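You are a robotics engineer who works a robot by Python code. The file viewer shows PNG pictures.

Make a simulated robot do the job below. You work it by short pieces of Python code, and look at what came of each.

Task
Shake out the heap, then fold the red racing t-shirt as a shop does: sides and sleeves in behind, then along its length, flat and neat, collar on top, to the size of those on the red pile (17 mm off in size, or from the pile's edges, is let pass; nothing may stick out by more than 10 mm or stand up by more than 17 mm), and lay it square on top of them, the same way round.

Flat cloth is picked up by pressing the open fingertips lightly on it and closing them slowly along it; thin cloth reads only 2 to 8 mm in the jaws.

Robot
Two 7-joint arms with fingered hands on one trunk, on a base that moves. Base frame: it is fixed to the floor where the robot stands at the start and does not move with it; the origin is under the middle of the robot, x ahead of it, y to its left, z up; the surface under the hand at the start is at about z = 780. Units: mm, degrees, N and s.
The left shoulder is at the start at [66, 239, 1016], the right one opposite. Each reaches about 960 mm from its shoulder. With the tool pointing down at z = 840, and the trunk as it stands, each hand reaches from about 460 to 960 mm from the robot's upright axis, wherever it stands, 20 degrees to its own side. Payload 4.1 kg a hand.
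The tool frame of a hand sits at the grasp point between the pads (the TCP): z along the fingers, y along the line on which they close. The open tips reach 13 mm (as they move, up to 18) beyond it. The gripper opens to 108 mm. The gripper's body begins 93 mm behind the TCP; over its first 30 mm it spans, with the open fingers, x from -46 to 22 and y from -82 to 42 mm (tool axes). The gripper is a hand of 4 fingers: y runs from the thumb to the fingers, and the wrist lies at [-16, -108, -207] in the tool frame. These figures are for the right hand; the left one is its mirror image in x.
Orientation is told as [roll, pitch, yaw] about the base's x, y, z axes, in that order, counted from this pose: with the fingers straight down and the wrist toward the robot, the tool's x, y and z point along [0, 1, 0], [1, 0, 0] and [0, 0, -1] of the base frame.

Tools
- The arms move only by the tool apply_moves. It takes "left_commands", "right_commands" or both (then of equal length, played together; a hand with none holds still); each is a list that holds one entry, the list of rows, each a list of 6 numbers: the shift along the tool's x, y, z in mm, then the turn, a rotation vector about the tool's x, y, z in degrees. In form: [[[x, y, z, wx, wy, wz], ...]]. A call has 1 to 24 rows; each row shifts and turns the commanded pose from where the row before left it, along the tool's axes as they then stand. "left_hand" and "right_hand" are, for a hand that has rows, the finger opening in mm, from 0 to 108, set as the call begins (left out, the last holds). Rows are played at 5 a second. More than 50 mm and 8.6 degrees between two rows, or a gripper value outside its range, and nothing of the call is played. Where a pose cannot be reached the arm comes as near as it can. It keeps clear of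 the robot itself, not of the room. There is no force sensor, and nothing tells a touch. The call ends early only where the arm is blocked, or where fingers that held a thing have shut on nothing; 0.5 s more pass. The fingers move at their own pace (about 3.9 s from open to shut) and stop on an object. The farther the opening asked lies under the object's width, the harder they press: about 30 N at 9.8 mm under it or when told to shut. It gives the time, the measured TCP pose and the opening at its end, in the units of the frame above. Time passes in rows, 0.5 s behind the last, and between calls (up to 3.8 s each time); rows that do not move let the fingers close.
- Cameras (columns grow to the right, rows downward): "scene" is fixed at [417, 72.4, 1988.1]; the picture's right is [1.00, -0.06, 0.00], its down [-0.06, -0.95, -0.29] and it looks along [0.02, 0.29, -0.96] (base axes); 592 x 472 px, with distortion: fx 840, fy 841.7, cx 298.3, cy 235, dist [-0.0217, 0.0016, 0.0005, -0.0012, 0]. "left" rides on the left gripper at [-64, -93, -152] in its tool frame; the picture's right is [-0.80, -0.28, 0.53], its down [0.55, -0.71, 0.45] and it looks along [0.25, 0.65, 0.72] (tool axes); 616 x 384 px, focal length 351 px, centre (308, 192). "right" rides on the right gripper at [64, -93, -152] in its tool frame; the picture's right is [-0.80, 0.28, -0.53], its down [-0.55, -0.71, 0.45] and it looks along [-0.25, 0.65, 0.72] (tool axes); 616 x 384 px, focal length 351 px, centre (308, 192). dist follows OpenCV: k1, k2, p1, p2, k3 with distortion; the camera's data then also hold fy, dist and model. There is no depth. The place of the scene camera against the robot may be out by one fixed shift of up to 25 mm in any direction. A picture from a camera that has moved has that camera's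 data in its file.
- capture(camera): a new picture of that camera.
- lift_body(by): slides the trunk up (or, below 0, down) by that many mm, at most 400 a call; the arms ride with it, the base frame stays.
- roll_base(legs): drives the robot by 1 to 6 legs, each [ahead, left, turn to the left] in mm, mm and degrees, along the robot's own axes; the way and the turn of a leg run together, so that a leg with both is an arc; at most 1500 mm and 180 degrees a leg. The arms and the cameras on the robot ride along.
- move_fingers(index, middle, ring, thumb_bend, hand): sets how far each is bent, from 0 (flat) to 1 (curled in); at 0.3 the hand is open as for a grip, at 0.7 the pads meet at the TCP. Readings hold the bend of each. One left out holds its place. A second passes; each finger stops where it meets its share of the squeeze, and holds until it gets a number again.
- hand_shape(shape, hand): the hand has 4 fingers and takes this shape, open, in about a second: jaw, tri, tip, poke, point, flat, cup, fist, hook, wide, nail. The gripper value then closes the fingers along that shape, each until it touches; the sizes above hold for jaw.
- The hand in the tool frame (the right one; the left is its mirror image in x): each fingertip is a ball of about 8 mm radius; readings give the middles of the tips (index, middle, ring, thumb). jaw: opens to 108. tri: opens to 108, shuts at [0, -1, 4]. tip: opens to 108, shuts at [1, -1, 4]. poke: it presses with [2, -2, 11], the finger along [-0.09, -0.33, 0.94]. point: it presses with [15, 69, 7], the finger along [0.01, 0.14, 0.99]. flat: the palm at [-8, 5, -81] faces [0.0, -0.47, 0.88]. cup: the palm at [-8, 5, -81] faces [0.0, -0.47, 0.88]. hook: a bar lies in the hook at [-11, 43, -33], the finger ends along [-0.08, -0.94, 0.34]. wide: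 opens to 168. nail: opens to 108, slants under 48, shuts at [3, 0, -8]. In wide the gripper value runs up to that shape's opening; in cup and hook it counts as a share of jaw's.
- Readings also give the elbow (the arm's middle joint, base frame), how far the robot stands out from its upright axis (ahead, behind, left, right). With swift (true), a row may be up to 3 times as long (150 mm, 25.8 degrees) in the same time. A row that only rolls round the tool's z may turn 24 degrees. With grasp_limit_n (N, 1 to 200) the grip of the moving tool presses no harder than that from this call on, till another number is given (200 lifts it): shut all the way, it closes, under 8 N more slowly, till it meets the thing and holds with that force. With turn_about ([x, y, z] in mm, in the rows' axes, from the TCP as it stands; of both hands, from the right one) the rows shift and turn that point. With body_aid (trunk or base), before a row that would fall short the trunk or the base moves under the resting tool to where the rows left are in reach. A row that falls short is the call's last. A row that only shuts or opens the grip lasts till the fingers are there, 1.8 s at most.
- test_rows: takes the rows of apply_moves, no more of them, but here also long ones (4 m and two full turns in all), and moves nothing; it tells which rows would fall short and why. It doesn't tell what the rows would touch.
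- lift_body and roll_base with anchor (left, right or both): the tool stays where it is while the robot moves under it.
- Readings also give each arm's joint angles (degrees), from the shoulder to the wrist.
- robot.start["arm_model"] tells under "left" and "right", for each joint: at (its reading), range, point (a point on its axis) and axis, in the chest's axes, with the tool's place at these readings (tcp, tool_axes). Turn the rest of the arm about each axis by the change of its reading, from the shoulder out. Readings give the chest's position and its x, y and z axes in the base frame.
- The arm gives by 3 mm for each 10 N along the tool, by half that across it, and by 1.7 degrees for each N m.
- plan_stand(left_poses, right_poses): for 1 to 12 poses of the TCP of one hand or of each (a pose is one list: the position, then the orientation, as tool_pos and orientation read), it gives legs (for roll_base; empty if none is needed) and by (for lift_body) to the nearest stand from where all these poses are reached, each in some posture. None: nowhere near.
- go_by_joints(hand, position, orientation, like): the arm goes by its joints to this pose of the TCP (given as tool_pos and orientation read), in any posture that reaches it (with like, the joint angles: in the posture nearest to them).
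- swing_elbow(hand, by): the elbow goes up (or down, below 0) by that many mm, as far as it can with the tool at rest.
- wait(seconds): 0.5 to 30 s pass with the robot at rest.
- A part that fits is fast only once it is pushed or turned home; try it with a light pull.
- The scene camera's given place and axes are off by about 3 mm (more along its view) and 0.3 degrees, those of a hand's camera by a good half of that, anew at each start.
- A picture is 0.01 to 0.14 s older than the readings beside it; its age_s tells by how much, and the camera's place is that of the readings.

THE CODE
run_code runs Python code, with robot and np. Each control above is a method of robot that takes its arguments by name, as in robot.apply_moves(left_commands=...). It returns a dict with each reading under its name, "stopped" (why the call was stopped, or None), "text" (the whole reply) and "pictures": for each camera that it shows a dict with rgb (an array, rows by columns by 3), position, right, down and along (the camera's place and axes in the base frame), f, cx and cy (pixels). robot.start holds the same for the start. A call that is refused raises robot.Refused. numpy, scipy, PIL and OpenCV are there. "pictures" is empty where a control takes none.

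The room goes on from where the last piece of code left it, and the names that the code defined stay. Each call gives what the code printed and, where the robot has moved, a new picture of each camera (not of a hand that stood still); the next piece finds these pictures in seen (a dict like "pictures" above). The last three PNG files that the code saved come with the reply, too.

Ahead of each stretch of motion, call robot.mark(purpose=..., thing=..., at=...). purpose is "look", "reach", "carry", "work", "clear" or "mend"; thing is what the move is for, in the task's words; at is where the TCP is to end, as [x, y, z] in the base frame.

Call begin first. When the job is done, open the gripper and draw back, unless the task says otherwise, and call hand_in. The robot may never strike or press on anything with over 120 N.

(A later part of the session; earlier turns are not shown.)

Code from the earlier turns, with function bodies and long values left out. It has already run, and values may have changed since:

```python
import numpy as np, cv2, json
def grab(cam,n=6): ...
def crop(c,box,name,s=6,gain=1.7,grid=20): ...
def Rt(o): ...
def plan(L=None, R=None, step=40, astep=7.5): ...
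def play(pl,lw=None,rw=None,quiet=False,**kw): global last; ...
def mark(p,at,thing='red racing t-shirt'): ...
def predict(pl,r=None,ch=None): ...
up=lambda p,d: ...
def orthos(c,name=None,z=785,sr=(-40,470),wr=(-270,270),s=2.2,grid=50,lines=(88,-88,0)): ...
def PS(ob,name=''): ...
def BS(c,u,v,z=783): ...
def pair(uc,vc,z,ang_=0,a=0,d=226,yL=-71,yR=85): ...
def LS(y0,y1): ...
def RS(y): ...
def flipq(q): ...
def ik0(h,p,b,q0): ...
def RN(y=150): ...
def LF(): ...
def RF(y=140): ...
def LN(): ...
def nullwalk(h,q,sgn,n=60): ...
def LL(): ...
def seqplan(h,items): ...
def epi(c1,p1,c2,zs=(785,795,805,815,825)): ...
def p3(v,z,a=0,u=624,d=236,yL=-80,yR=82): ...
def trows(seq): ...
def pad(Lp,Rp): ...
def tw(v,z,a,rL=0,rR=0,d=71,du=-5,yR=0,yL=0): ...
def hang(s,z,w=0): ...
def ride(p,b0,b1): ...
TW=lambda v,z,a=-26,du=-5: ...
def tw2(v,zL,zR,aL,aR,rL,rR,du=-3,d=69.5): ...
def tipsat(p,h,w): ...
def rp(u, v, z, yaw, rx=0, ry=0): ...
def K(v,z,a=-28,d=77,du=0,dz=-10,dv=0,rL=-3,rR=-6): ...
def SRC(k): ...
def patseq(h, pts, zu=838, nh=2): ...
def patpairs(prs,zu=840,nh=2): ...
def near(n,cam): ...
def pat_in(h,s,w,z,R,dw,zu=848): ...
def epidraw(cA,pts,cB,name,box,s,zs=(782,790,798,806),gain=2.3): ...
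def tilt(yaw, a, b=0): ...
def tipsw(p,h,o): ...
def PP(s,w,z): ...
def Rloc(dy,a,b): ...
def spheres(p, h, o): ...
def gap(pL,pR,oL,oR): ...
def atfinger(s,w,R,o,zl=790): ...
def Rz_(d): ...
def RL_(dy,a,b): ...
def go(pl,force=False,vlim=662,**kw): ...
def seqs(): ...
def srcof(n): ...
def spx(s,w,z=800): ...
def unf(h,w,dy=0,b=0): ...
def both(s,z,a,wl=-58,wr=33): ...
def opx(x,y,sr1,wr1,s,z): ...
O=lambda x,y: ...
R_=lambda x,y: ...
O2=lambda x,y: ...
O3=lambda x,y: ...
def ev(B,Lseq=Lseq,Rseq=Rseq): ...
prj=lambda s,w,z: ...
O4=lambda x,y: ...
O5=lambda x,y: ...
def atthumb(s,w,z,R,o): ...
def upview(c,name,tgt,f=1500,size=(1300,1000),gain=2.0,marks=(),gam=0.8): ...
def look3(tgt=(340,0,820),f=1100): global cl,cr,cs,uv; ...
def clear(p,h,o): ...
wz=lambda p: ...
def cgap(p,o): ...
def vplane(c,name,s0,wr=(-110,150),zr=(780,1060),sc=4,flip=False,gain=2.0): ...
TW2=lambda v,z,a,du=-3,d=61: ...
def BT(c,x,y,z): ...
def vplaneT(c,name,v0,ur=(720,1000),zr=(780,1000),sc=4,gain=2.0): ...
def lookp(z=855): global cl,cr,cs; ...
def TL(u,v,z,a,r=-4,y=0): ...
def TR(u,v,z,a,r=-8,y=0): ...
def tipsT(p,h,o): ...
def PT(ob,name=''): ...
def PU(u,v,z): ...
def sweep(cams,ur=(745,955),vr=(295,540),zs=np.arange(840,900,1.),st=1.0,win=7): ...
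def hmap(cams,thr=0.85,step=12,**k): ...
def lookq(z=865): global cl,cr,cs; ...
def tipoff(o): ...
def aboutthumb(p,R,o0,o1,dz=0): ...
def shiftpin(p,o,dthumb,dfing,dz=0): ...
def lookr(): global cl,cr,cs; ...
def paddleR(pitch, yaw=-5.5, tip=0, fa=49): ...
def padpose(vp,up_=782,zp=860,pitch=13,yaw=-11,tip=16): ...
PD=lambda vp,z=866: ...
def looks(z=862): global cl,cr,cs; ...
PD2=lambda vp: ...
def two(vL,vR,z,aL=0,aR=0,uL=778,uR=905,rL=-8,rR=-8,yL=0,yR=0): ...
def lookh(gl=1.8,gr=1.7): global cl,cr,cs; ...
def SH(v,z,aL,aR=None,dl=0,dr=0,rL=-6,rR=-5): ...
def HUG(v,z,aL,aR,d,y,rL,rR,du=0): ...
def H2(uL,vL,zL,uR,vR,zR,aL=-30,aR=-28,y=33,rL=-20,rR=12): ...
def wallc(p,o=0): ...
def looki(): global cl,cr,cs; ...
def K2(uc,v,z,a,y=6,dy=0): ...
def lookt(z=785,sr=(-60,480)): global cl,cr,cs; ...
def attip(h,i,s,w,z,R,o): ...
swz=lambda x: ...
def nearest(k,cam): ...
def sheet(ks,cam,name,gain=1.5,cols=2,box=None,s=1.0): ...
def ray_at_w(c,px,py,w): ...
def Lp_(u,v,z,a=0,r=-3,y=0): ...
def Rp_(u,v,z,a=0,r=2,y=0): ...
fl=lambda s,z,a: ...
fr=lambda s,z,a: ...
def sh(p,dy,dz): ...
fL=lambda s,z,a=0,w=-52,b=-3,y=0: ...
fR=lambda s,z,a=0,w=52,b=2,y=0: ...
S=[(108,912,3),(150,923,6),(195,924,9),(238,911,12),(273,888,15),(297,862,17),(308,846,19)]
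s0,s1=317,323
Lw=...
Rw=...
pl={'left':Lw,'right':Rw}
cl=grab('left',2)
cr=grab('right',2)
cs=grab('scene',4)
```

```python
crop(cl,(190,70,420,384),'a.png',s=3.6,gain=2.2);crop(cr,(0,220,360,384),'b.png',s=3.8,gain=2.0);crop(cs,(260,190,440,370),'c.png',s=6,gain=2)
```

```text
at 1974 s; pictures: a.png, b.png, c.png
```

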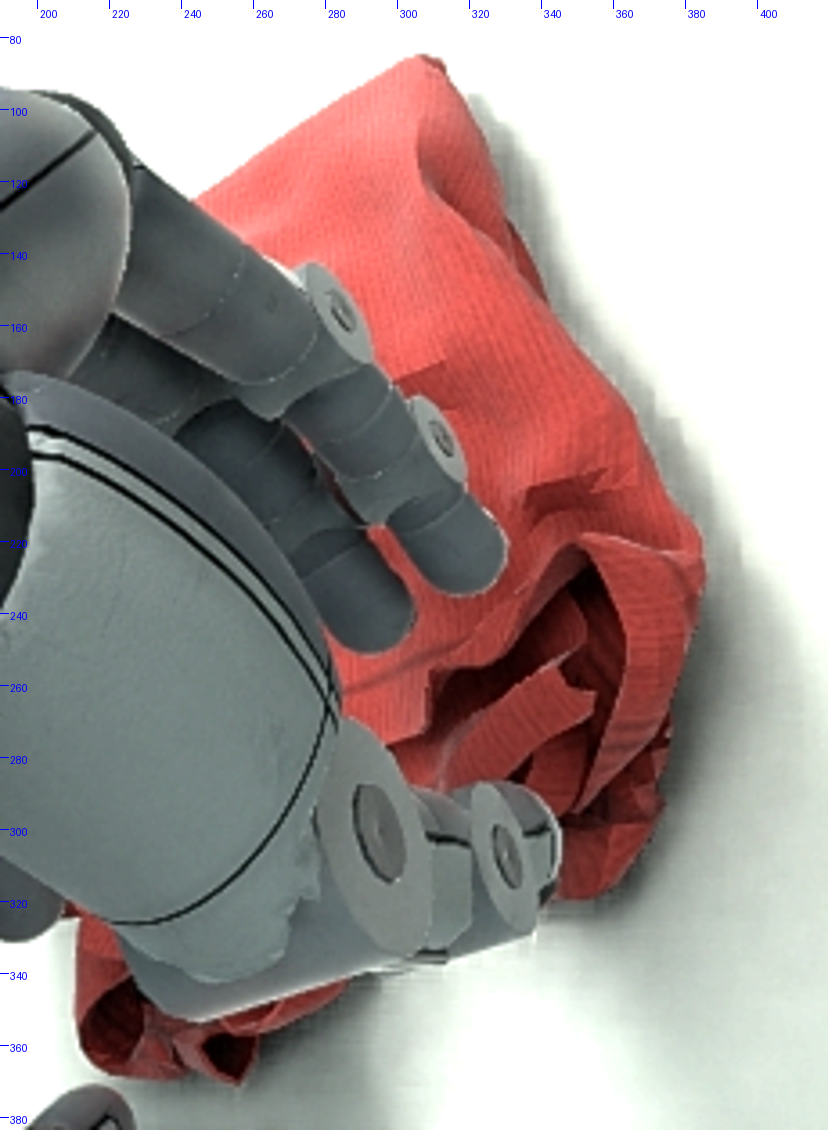

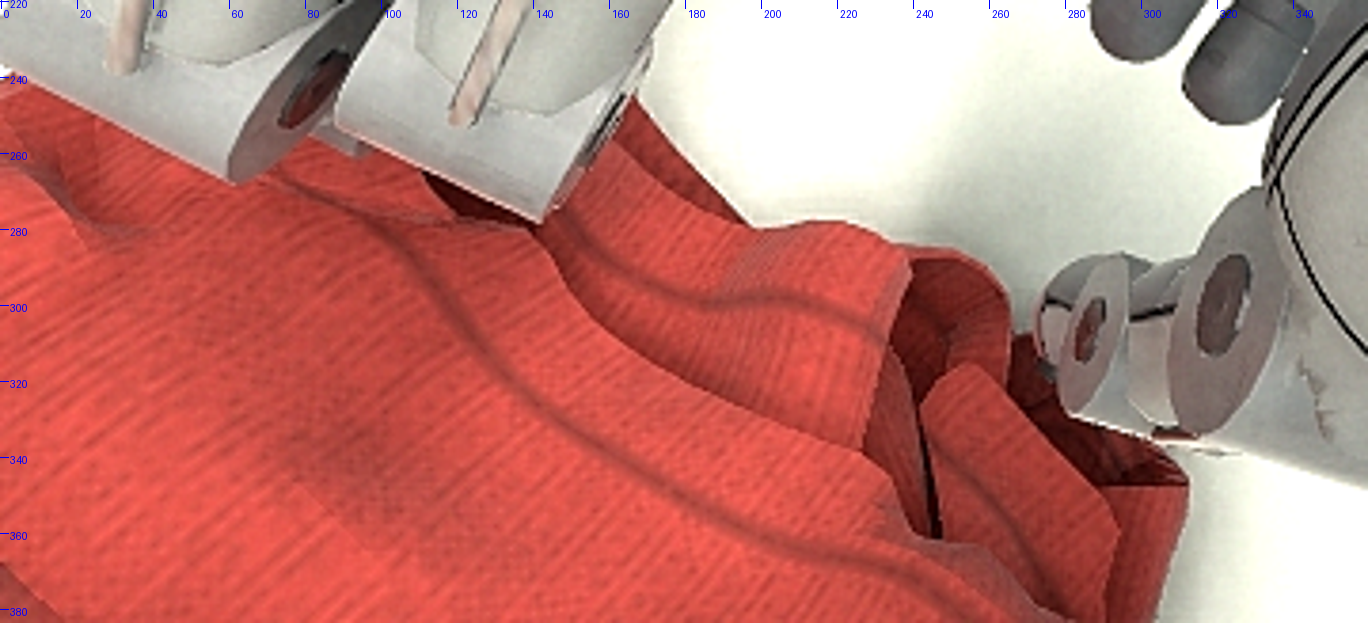

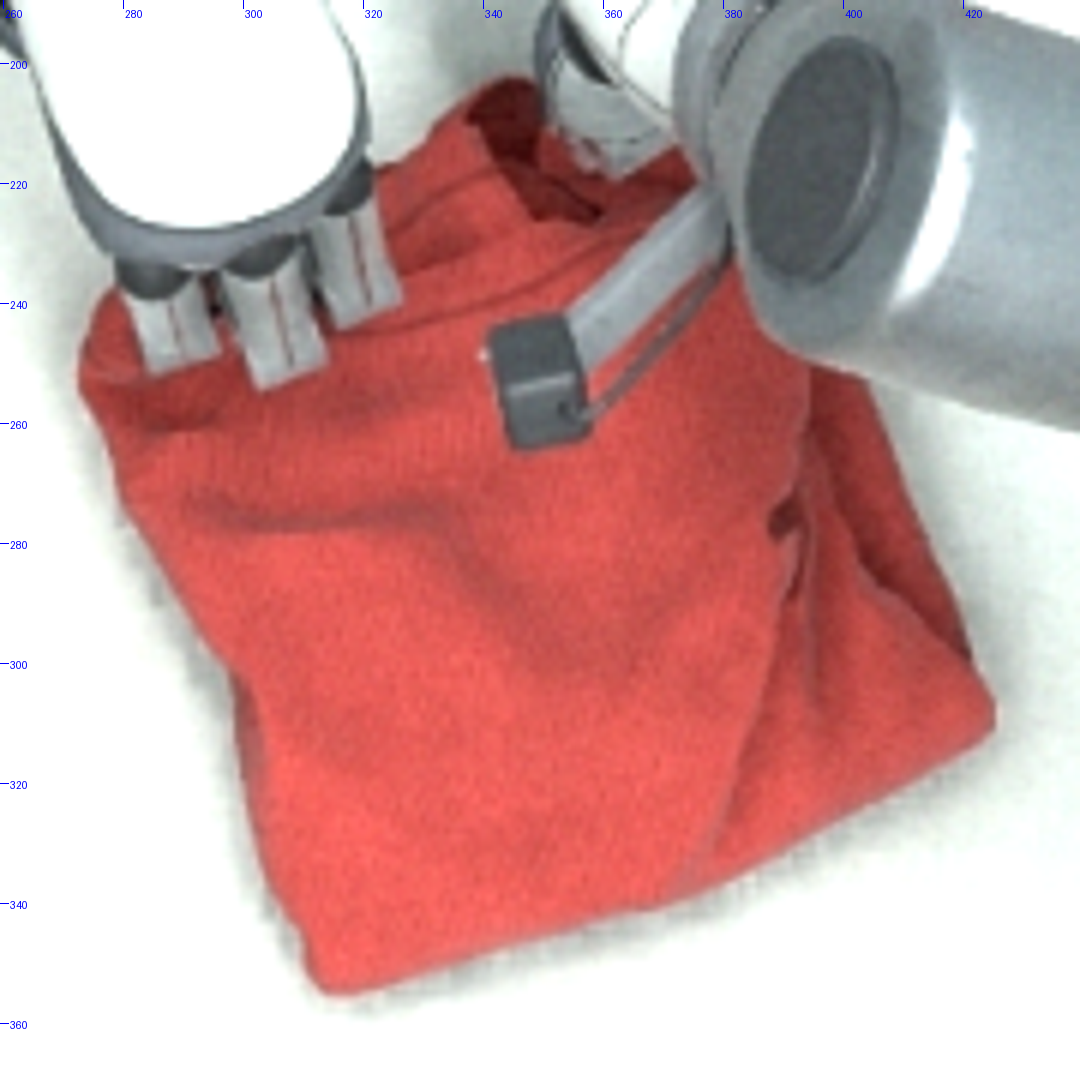

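```python
PS([(cl,309,86),(cs,314,354)],'fold near corner')
PS([(cl,384,226),(cs,273,252)],'front hem near corner')
PS([(cr,238,286),(cs,338,210)],'back hem V')
PS([(cr,250,284),(cs,345,202)],'V loop end')
PS([(cl,255,369),(cr,255,287)],'V loop end L/R')
PS([(cr,227,338),(cs,346,226)],'front hem pt')
PS([(cl,213,362),(cr,312,347)],'far shoulder?')
for n,c,p in [('near tip',cl,(347,319)),('near sh',cl,(373,296)),('near sh2',cl,(376,270)),('x',cl,(255,369)),('y',cl,(232,369)),('z',cl,(212,360)),('far sh',cr,(312,347)),('fr',cr,(272,308)),('collar',cr,(166,245)),('collar',cr,(198,279))]:
    print(n,[np.round(BS(c,*p,z),0)[:2] for z in (783,790,800,810)])
```

```text
fold near corner [192.5 -88.4] [499.9  61.7 800.7] [[0.2, -0.2], [0.2, -0.1]]
front hem near corner [352.7 -84.1] [509.8 221.6 805.9] [[-0.0, 0.1], [0.0, 0.0]]
back hem V [370.5  27.1] [621.6 235.5 818.1] [[1.0, 0.6], [-0.4, 0.1]]
V loop end [382.3  40.4] [635.3 246.9 805. ] [[5.8, 4.1], [-2.9, 0.7]]
V loop end L/R [386.8  43.8] [638.9 251.3 803.4] [[4.3, -5.0], [6.5, -1.6]]
front hem pt [341.9  30. ] [623.5 206.9 819.6] [[-2.3, -3.3], [1.4, 0.1]]
far shoulder? [366.4  90.2] [684.5 229.3 801.1] [[-0.7, 0.6], [-1.0, 0.2]]
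near tip [array([385., -24.]), array([387., -27.]), array([390., -31.]), array([393., -36.])]
near sh [array([381., -48.]), array([383., -51.]), array([386., -54.]), array([389., -58.])]
near sh2 [array([366., -59.]), array([369., -61.]), array([373., -64.]), array([376., -67.])]
x [array([382.,  66.]), array([384.,  60.]), array([387.,  51.]), array([390.,  43.])]
y [array([373.,  89.]), array([375.,  82.]), array([379.,  73.]), array([382.,  63.])]
z [array([357., 108.]), array([360., 101.]), array([364.,  91.]), array([368.,  81.])]
far sh [array([376., 100.]), array([372.,  97.]), array([367.,  91.]), array([363.,  86.])]
fr [array([387.,  63.]), array([384.,  60.]), array([378.,  57.]), array([373.,  53.])]
collar [array([391., -21.]), array([387., -21.]), array([382., -21.]), array([376., -20.])]
collar [array([381.,   8.]), array([377.,   7.]), array([372.,   6.]), array([367.,   5.])]
at 1974 s; pictures: none, as the robot has not moved
```

```python
cl1,cr1,cs1=cl,cr,cs
PL=fL(357,836,-2,-54,-4);PR=fR(355,838,-2,46,3)
print(tipsw(PL,'left',58),tipsw(PR,'right',66),gap(PL,PR,58,66))
mark('mend',fR(355,812,-2,46,3),thing='red racing t-shirt')
r=go(plan(L=[PL],R=[PR],step=5),lw=58,rw=66)
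cl=grab('left',3);cr=grab('right',3);cs=grab('scene',4)
crop(cl,(170,100,460,384),'a.png',s=3.8,gain=2.2);crop(cr,(60,170,400,384),'b.png',s=3.8,gain=2.0)
```

```text
[[321.0, -63.0, 830.1], [320.0, -44.0, 831.4], [320.0, -26.0, 836.7], [394.0, -51.0, 835.1]] [[395.0, 37.0, 835.9], [396.0, 56.0, 834.9], [396.0, 74.0, 838.0], [314.0, 50.0, 834.0]] (38, 28, 27)
t=1975.4 stopped=None
 left: uvz=[539.2 223.9 837. ] rpy_t=[  4.2   2.  -91.8] w=55.8 q=[71.5, 48.2, -85.6, 90.1, -64.2, 48.4, 110.7] el=[ 313.  552. 1134.]
 right: uvz=[639.4 219.2 838.1] rpy_t=[ 2.8 -2.2 87.7] w=66.2 q=[77.3, 38.8, -91.5, 75.5, -62.3, 33.2, 142.7] el=[ 561. -202. 1143.]
 base uv=[32. 27.] hd=16.1 chest z=1171.2
 err {'left': [-0.8, -1.0, 1.0], 'right': [-0.6, -0.3, 0.1]}
at 1975 s; pictures: scene, right, left, a.png, b.png
```

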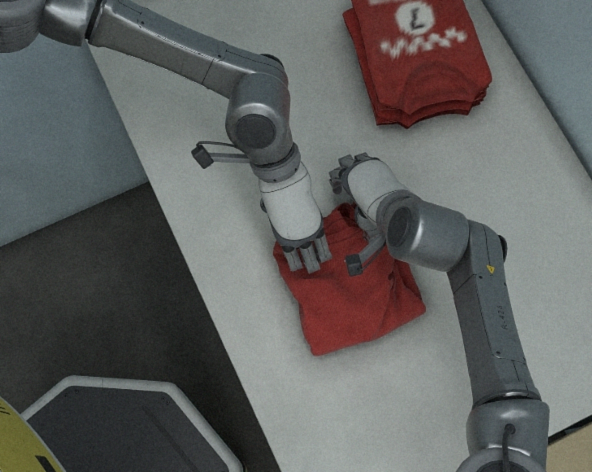

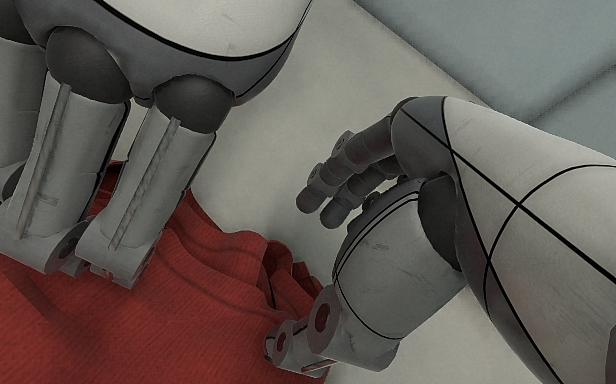

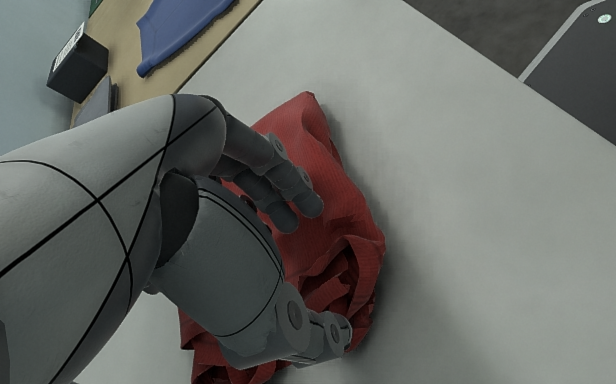

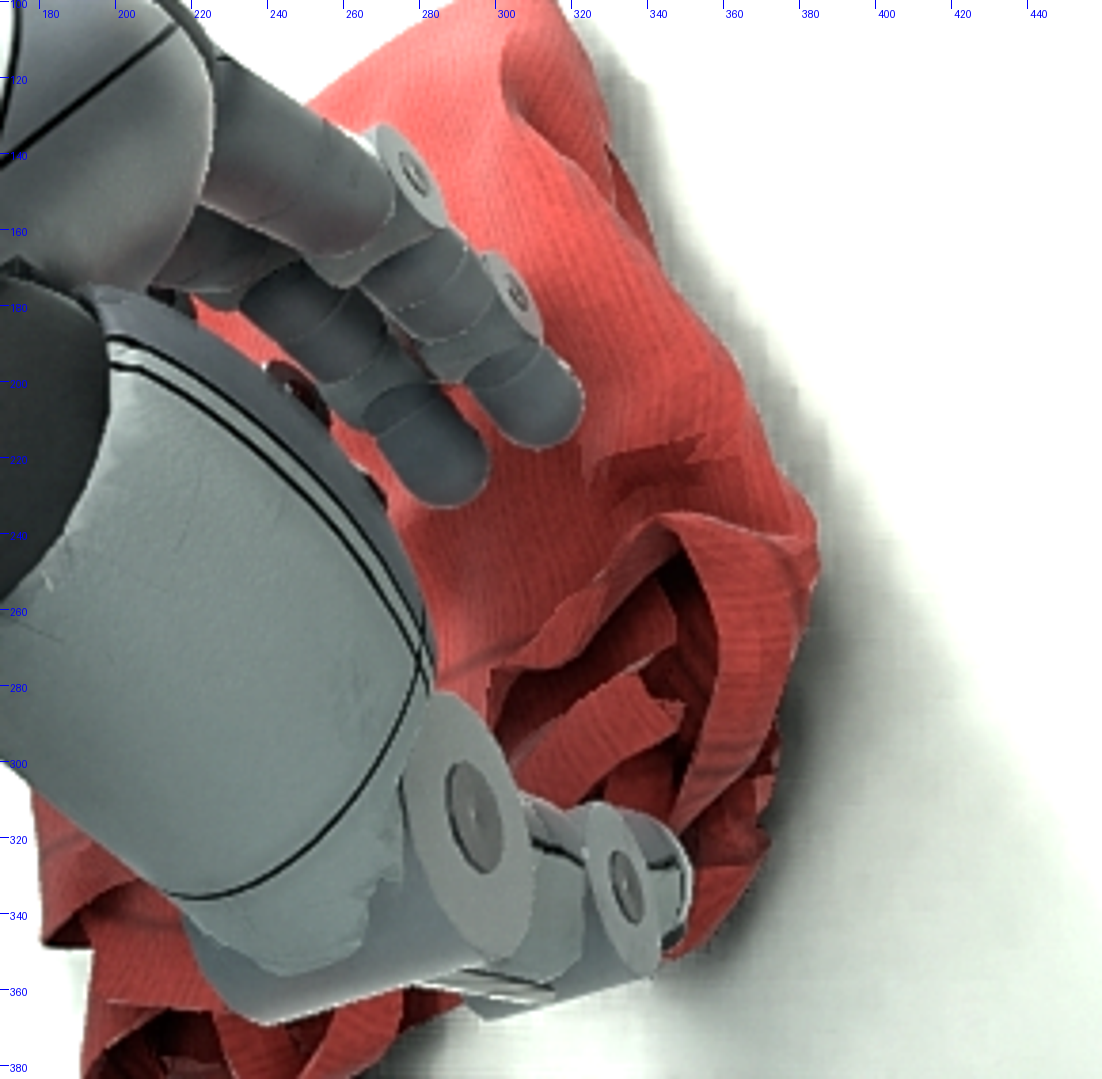

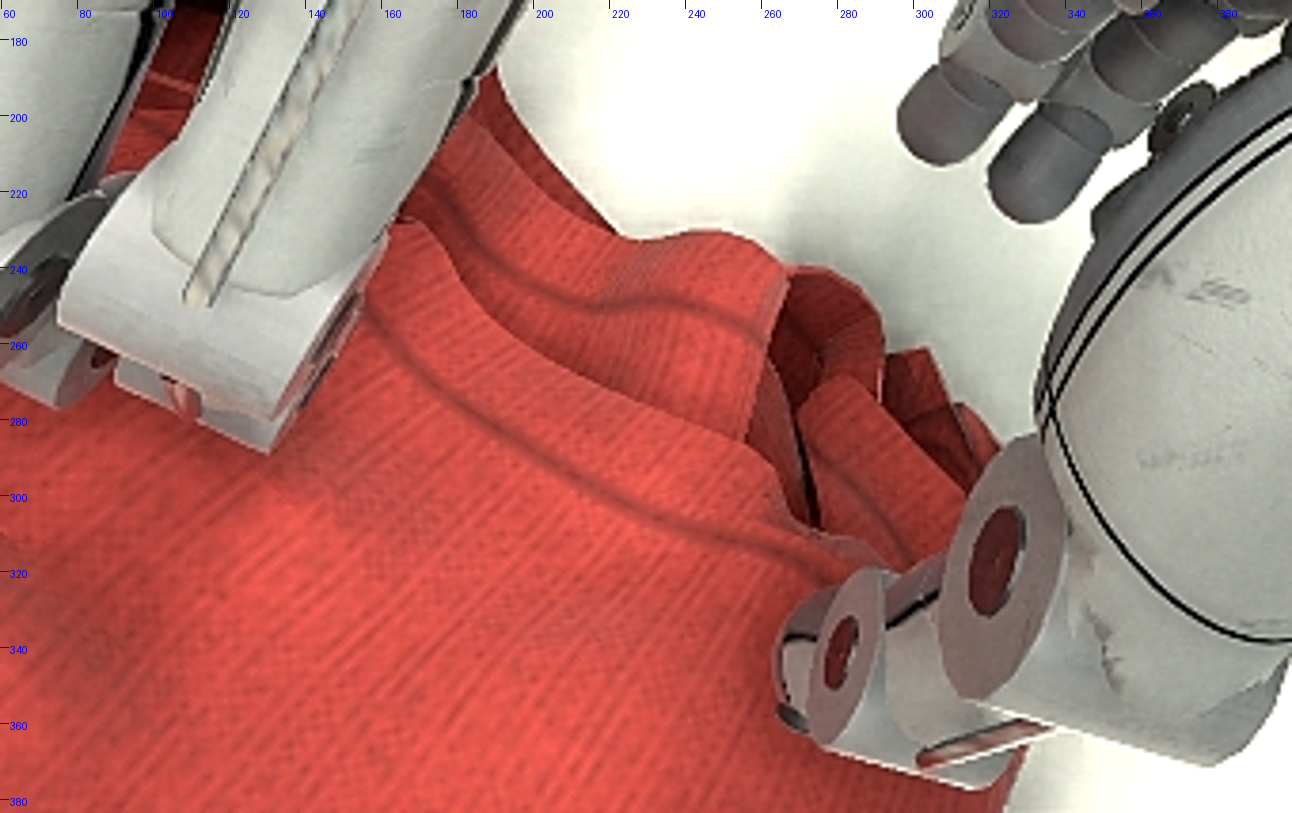

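```python
for n,a,b in [('front hem arch top',(351,222),(346,238)),('flap hem tip',(351,294),(348,319)),('back hem corner',(345,255),(337,276)),('back hem c2',(355,263),(350,286)),('shoulder facet',(363,291),(360,316)),('sh edge',(374,297),(372,322)),('front hem',(309,256),(299,276))]:
    PS([(cl1,*a),(cl,*b)],n)
for n,a,b in [('V',(238,286),(267,242)),('flap corner',(255,315),(281,268)),('flap c2',(242,324),(270,277)),('collar tip',(271,308),(303,261)),('front hem',(227,338),(256,286)),('loop',(264,298),(292,254))]:
    PS([(cr1,*a),(cr,*b)],n)
```

```text
front hem arch top [339.8 -67.9] [525.5 208.2 813. ] [[0.1, -0.8], [-0.1, 1.0]]
flap hem tip [360.1 -21.5] [572.7 226.8 751.3] [[-0.3, -1.0], [0.3, 1.1]]
back hem corner [359.7 -55.7] [538.5 227.7 818.1] [[-0.1, -0.7], [0.1, 0.8]]
back hem c2 [359.5 -52.2] [541.9 227.4 797.7] [[-0.1, -0.4], [0.1, 0.5]]
shoulder facet [368.2 -37.8] [556.6 235.5 767.4] [[-0.3, -1.2], [0.4, 1.4]]
sh edge [374.8 -42.5] [552.1 242.2 763.9] [[-0.5, -1.8], [0.5, 2.1]]
front hem [341.5 -27.8] [565.7 208.5 810. ] [[-0.0, -0.6], [0.1, 0.7]]
V [380.3  30.9] [625.7 245.2 800.2] [[0.8, 0.5], [-0.7, -0.5]]
flap corner [367.8  46.6] [641.  232.2 801.7] [[-0.7, -0.4], [0.8, 0.4]]
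flap c2 [361.   42.7] [636.8 225.6 797.4] [[0.1, 0.0], [-0.0, -0.0]]
collar tip [360.4  46. ] [640.1 224.8 832.4] [[1.4, 1.1], [-1.3, -1.1]]
front hem [343.4  32.9] [626.4 208.2 813.5] [[-0.7, -0.4], [0.7, 0.3]]
loop [379.6  48.7] [643.4 243.9 803.8] [[0.6, 0.4], [-0.5, -0.4]]
at 1975 s; pictures: none, as the robot has not moved
```

```python
PL=fL(357,811,-2,-54,-4);PR=fR(355,809.5,-2,46,3)
go(plan(L=[up(PL,10),PL],R=[up(PR,10),PR],step=[8,4]),lw=58,rw=66,quiet=True)
n=12
Lw=[fL(357-min(26,2.6*(i+1)),811-0.1*i,-2+0.5*i,-54,-4) for i in range(n)]+[fL(331,810,4,-54,-4)]*3
Rw=[fR(355-min(30,2.6*(i+1)),809.5-0.05*i,-2+0.5*i,46,3) for i in range(n)]+[fR(325,809,4,46,3)]*3
r=play({'left':Lw,'right':Rw},lw=0,rw=0,quiet=True)
r=go(plan(L=[fL(329,822,6,-54,-4),fL(316,846,8,-54,-4)],R=[fR(323,822,6,46,3),fR(312,846,8,46,3)],step=[6,10]))
cl=grab('left',3);cr=grab('right',3);cs=grab('scene',4)
crop(cl,(150,130,460,384),'a.png',s=3.6,gain=2.2);crop(cr,(60,130,420,384),'b.png',s=3.5,gain=2.0)
orthos(cs,'c.png',z=800,sr=(140,440),wr=(-130,130),s=3.4,grid=25,lines=(88,-82))
```

```text
t=1982.5 stopped=None
 left: uvz=[538.2 183.3 847.6] rpy_t=[  4.1  -7.8 -92.2] w=0.0 q=[66.5, 46.1, -80.6, 89.8, -58.1, 46.9, 105.6] el=[ 309.  548. 1102.]
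 right: uvz=[637.5 176.2 846.4] rpy_t=[ 2.7  8.1 87.9] w=0.0 q=[83.6, 40.9, -97.3, 77.6, -64.5, 40.0, 148.9] el=[ 564. -202. 1184.]
 base uv=[32. 27.] hd=16.1 chest z=1171.2
 err {'left': [-0.4, -0.6, 1.6], 'right': [-0.9, -0.2, 0.4]}
at 1983 s; pictures: scene, right, left, a.png, b.png, c.png
```

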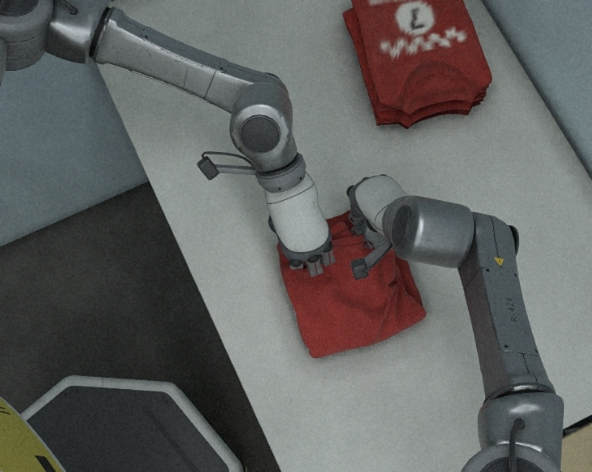

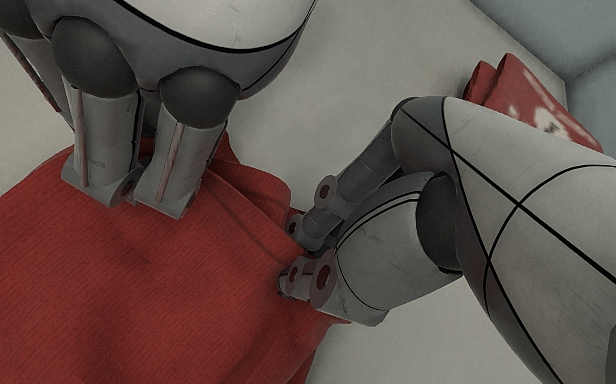

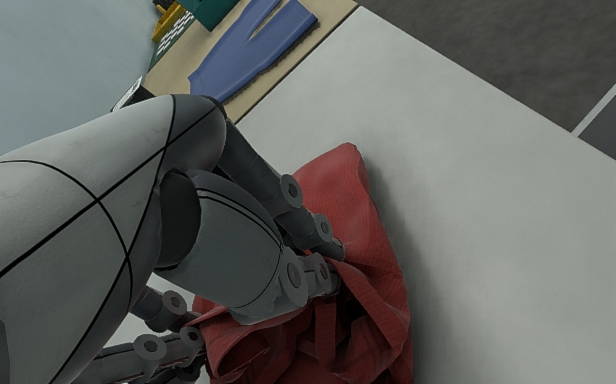

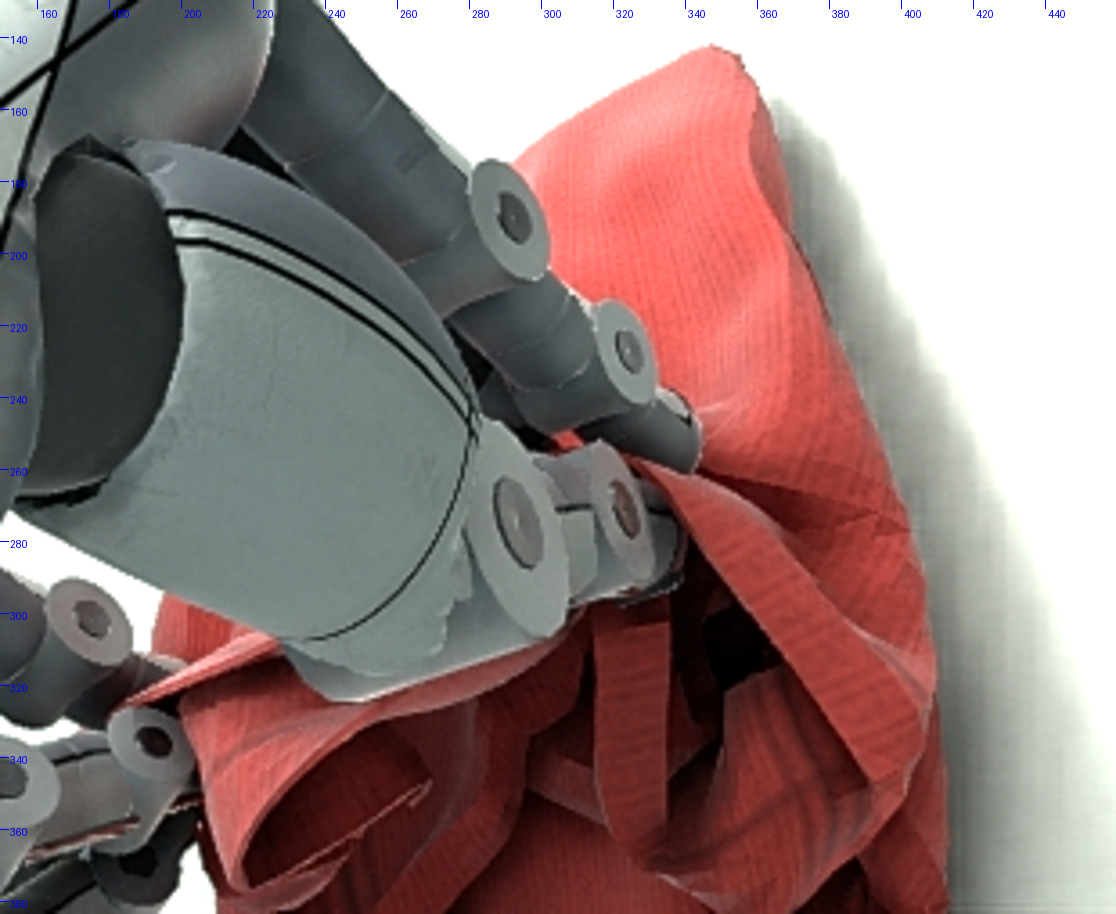

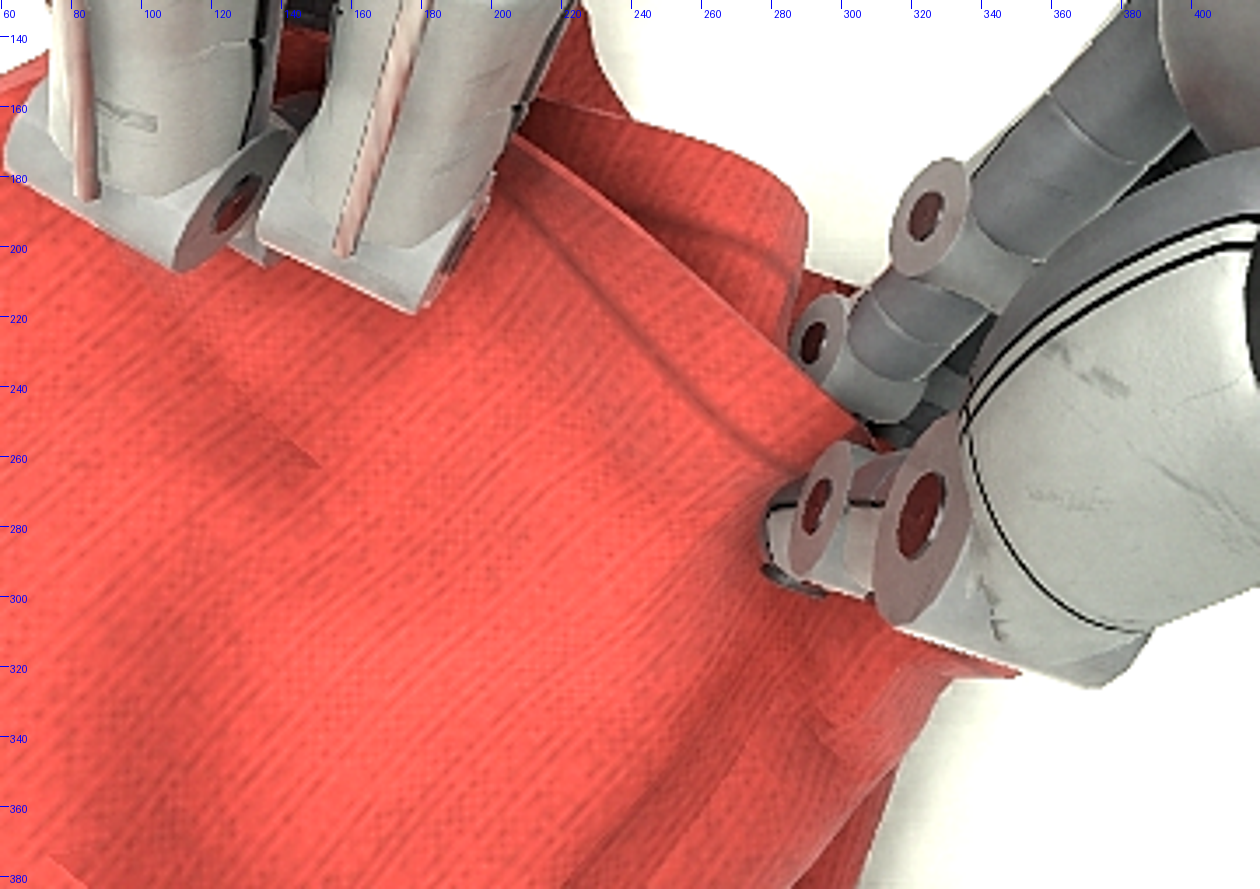

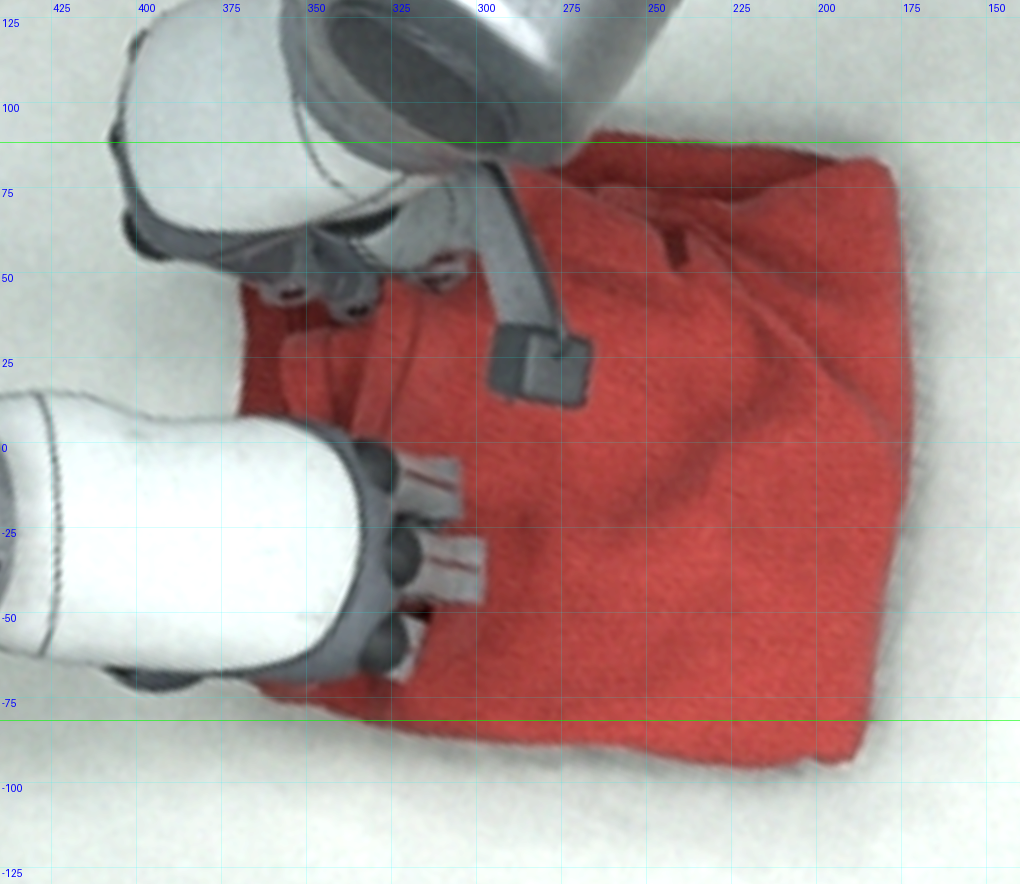

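```python
r=go(plan(L=[fL(298,856,6,-53,-4),fL(280,858,4,-53,-4)],R=[fR(294,856,6,48,3),fR(277,858,4,49,3)],step=7))
cl=grab('left',3);cr=grab('right',3);cs=grab('scene',4)
crop(cl,(150,130,460,384),'a.png',s=3.6,gain=2.2);crop(cr,(60,100,420,384),'b.png',s=3.2,gain=2.0)
orthos(cs,'c.png',z=800,sr=(140,440),wr=(-130,130),s=3.4,grid=25,lines=(88,-82))
```

```text
t=1984.7 stopped=None
 left: uvz=[537.2 146.7 859.5] rpy_t=[  4.   -4.1 -92.2] w=0.0 q=[72.5, 42.6, -84.1, 91.4, -62.5, 44.7, 115.1] el=[ 337.  525. 1126.]
 right: uvz=[639.3 140.5 858.2] rpy_t=[ 2.8  3.9 88.1] w=0.0 q=[80.4, 48.1, -94.4, 83.3, -63.3, 37.9, 144.4] el=[ 556. -254. 1182.]
 base uv=[32. 27.] hd=16.1 chest z=1171.2
 err {'left': [-1.2, -1.3, 1.5], 'right': [-0.9, -0.8, 0.2]}
at 1985 s; pictures: scene, right, left, a.png, b.png, c.png
```

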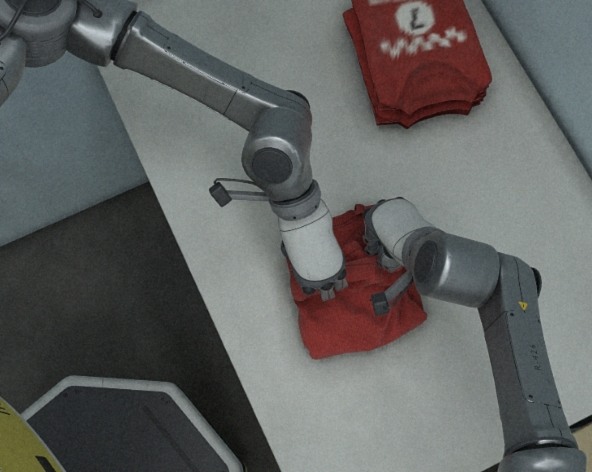

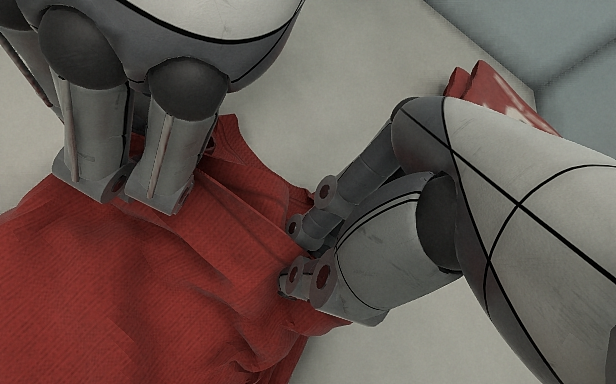

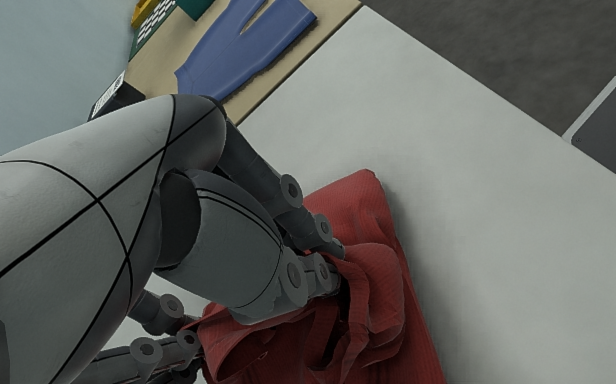

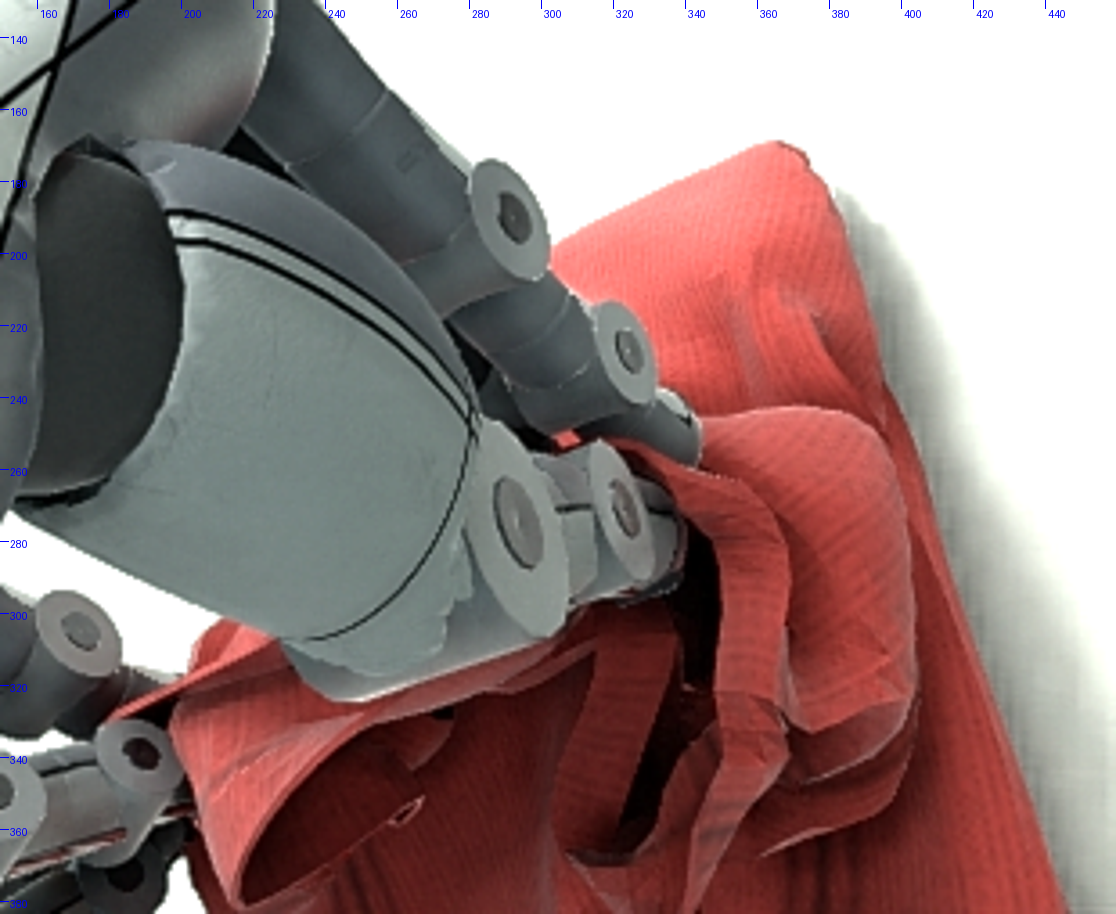

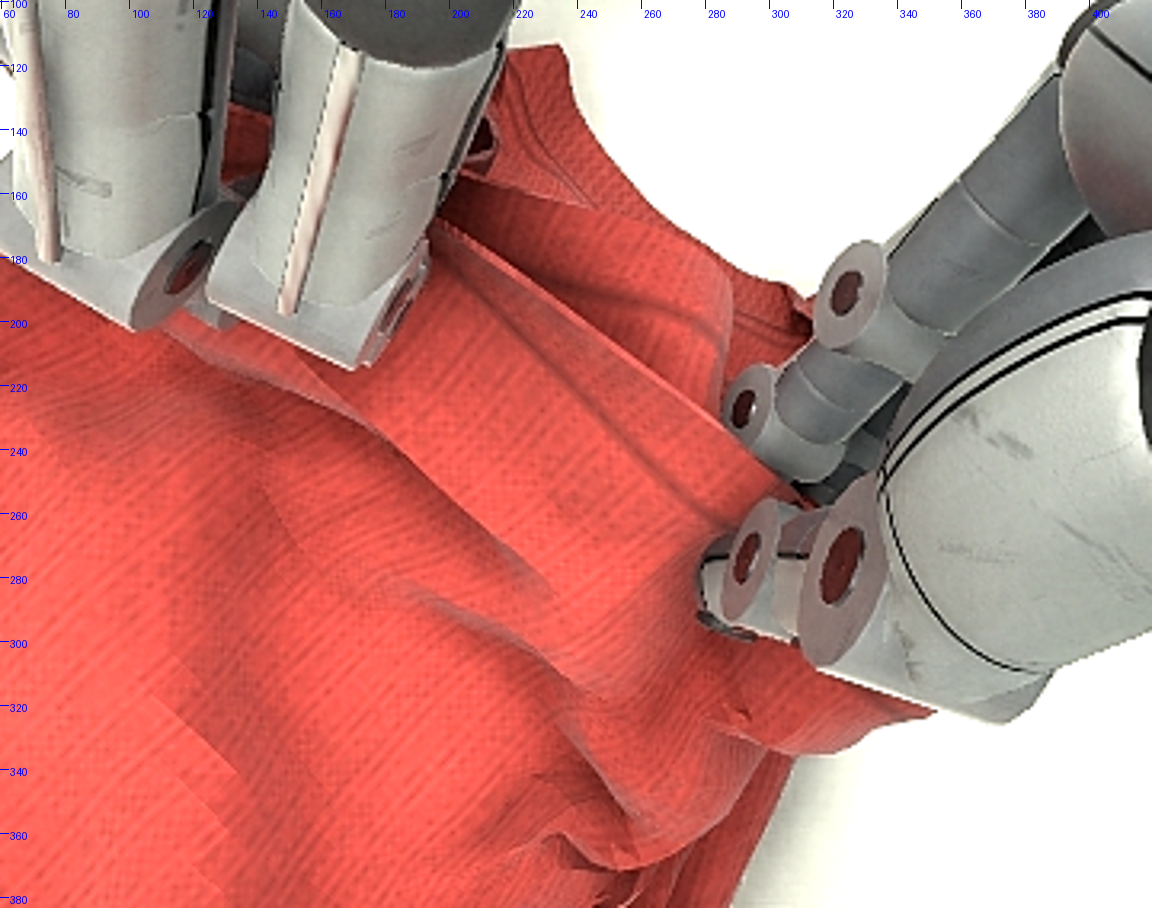

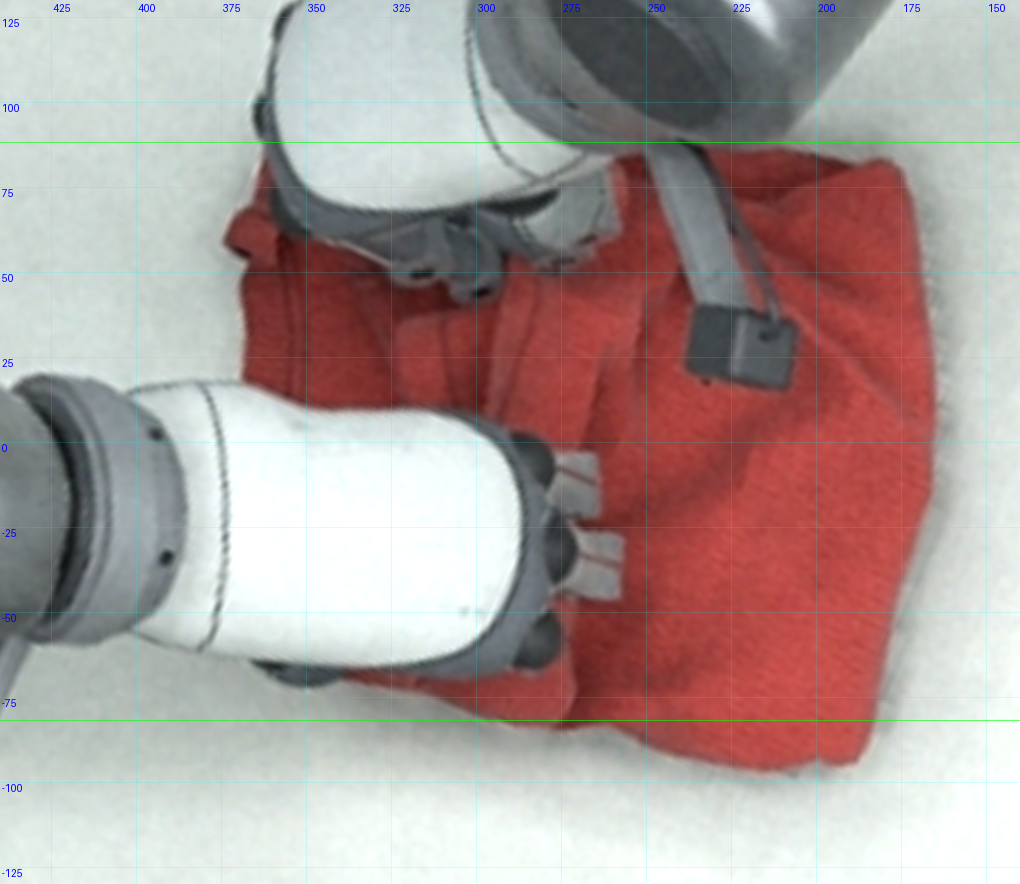

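```python
r=go(plan(L=[fL(256,886,4,-53,-4),fL(222,908,4,-53,-4),fL(188,916,2,-53,-4)],R=[fR(254,886,4,48,3),fR(221,908,4,48,3),fR(188,916,2,48,3)],step=[12,12,9]))
cl=grab('left',3);cr=grab('right',3);cs=grab('scene',4)
crop(cl,(100,130,500,384),'a.png',s=3,gain=2.2);crop(cr,(0,60,420,384),'b.png',s=2.8,gain=2.0)
orthos(cs,'c.png',z=795,sr=(110,420),wr=(-130,130),s=3.4,grid=25,lines=(88,-82))
```

```text
t=1988.4 stopped=None
 left: uvz=[534.2  54.5 916.6] rpy_t=[  4.1  -2.2 -92.3] w=0.0 q=[83.9, 34.1, -86.3, 92.2, -65.1, 42.8, 130.7] el=[ 387.  463. 1178.]
 right: uvz=[634.8  50.8 916.4] rpy_t=[ 2.8  2.  88.1] w=0.0 q=[79.7, 63.5, -90.7, 94.3, -60.0, 41.4, 139.2] el=[ 523. -346. 1215.]
 base uv=[32. 27.] hd=16.1 chest z=1171.2
 err {'left': [-0.9, -1.4, 0.6], 'right': [-1.2, -1.7, 0.4]}
at 1988 s; pictures: scene, right, left, a.png, b.png, c.png
```

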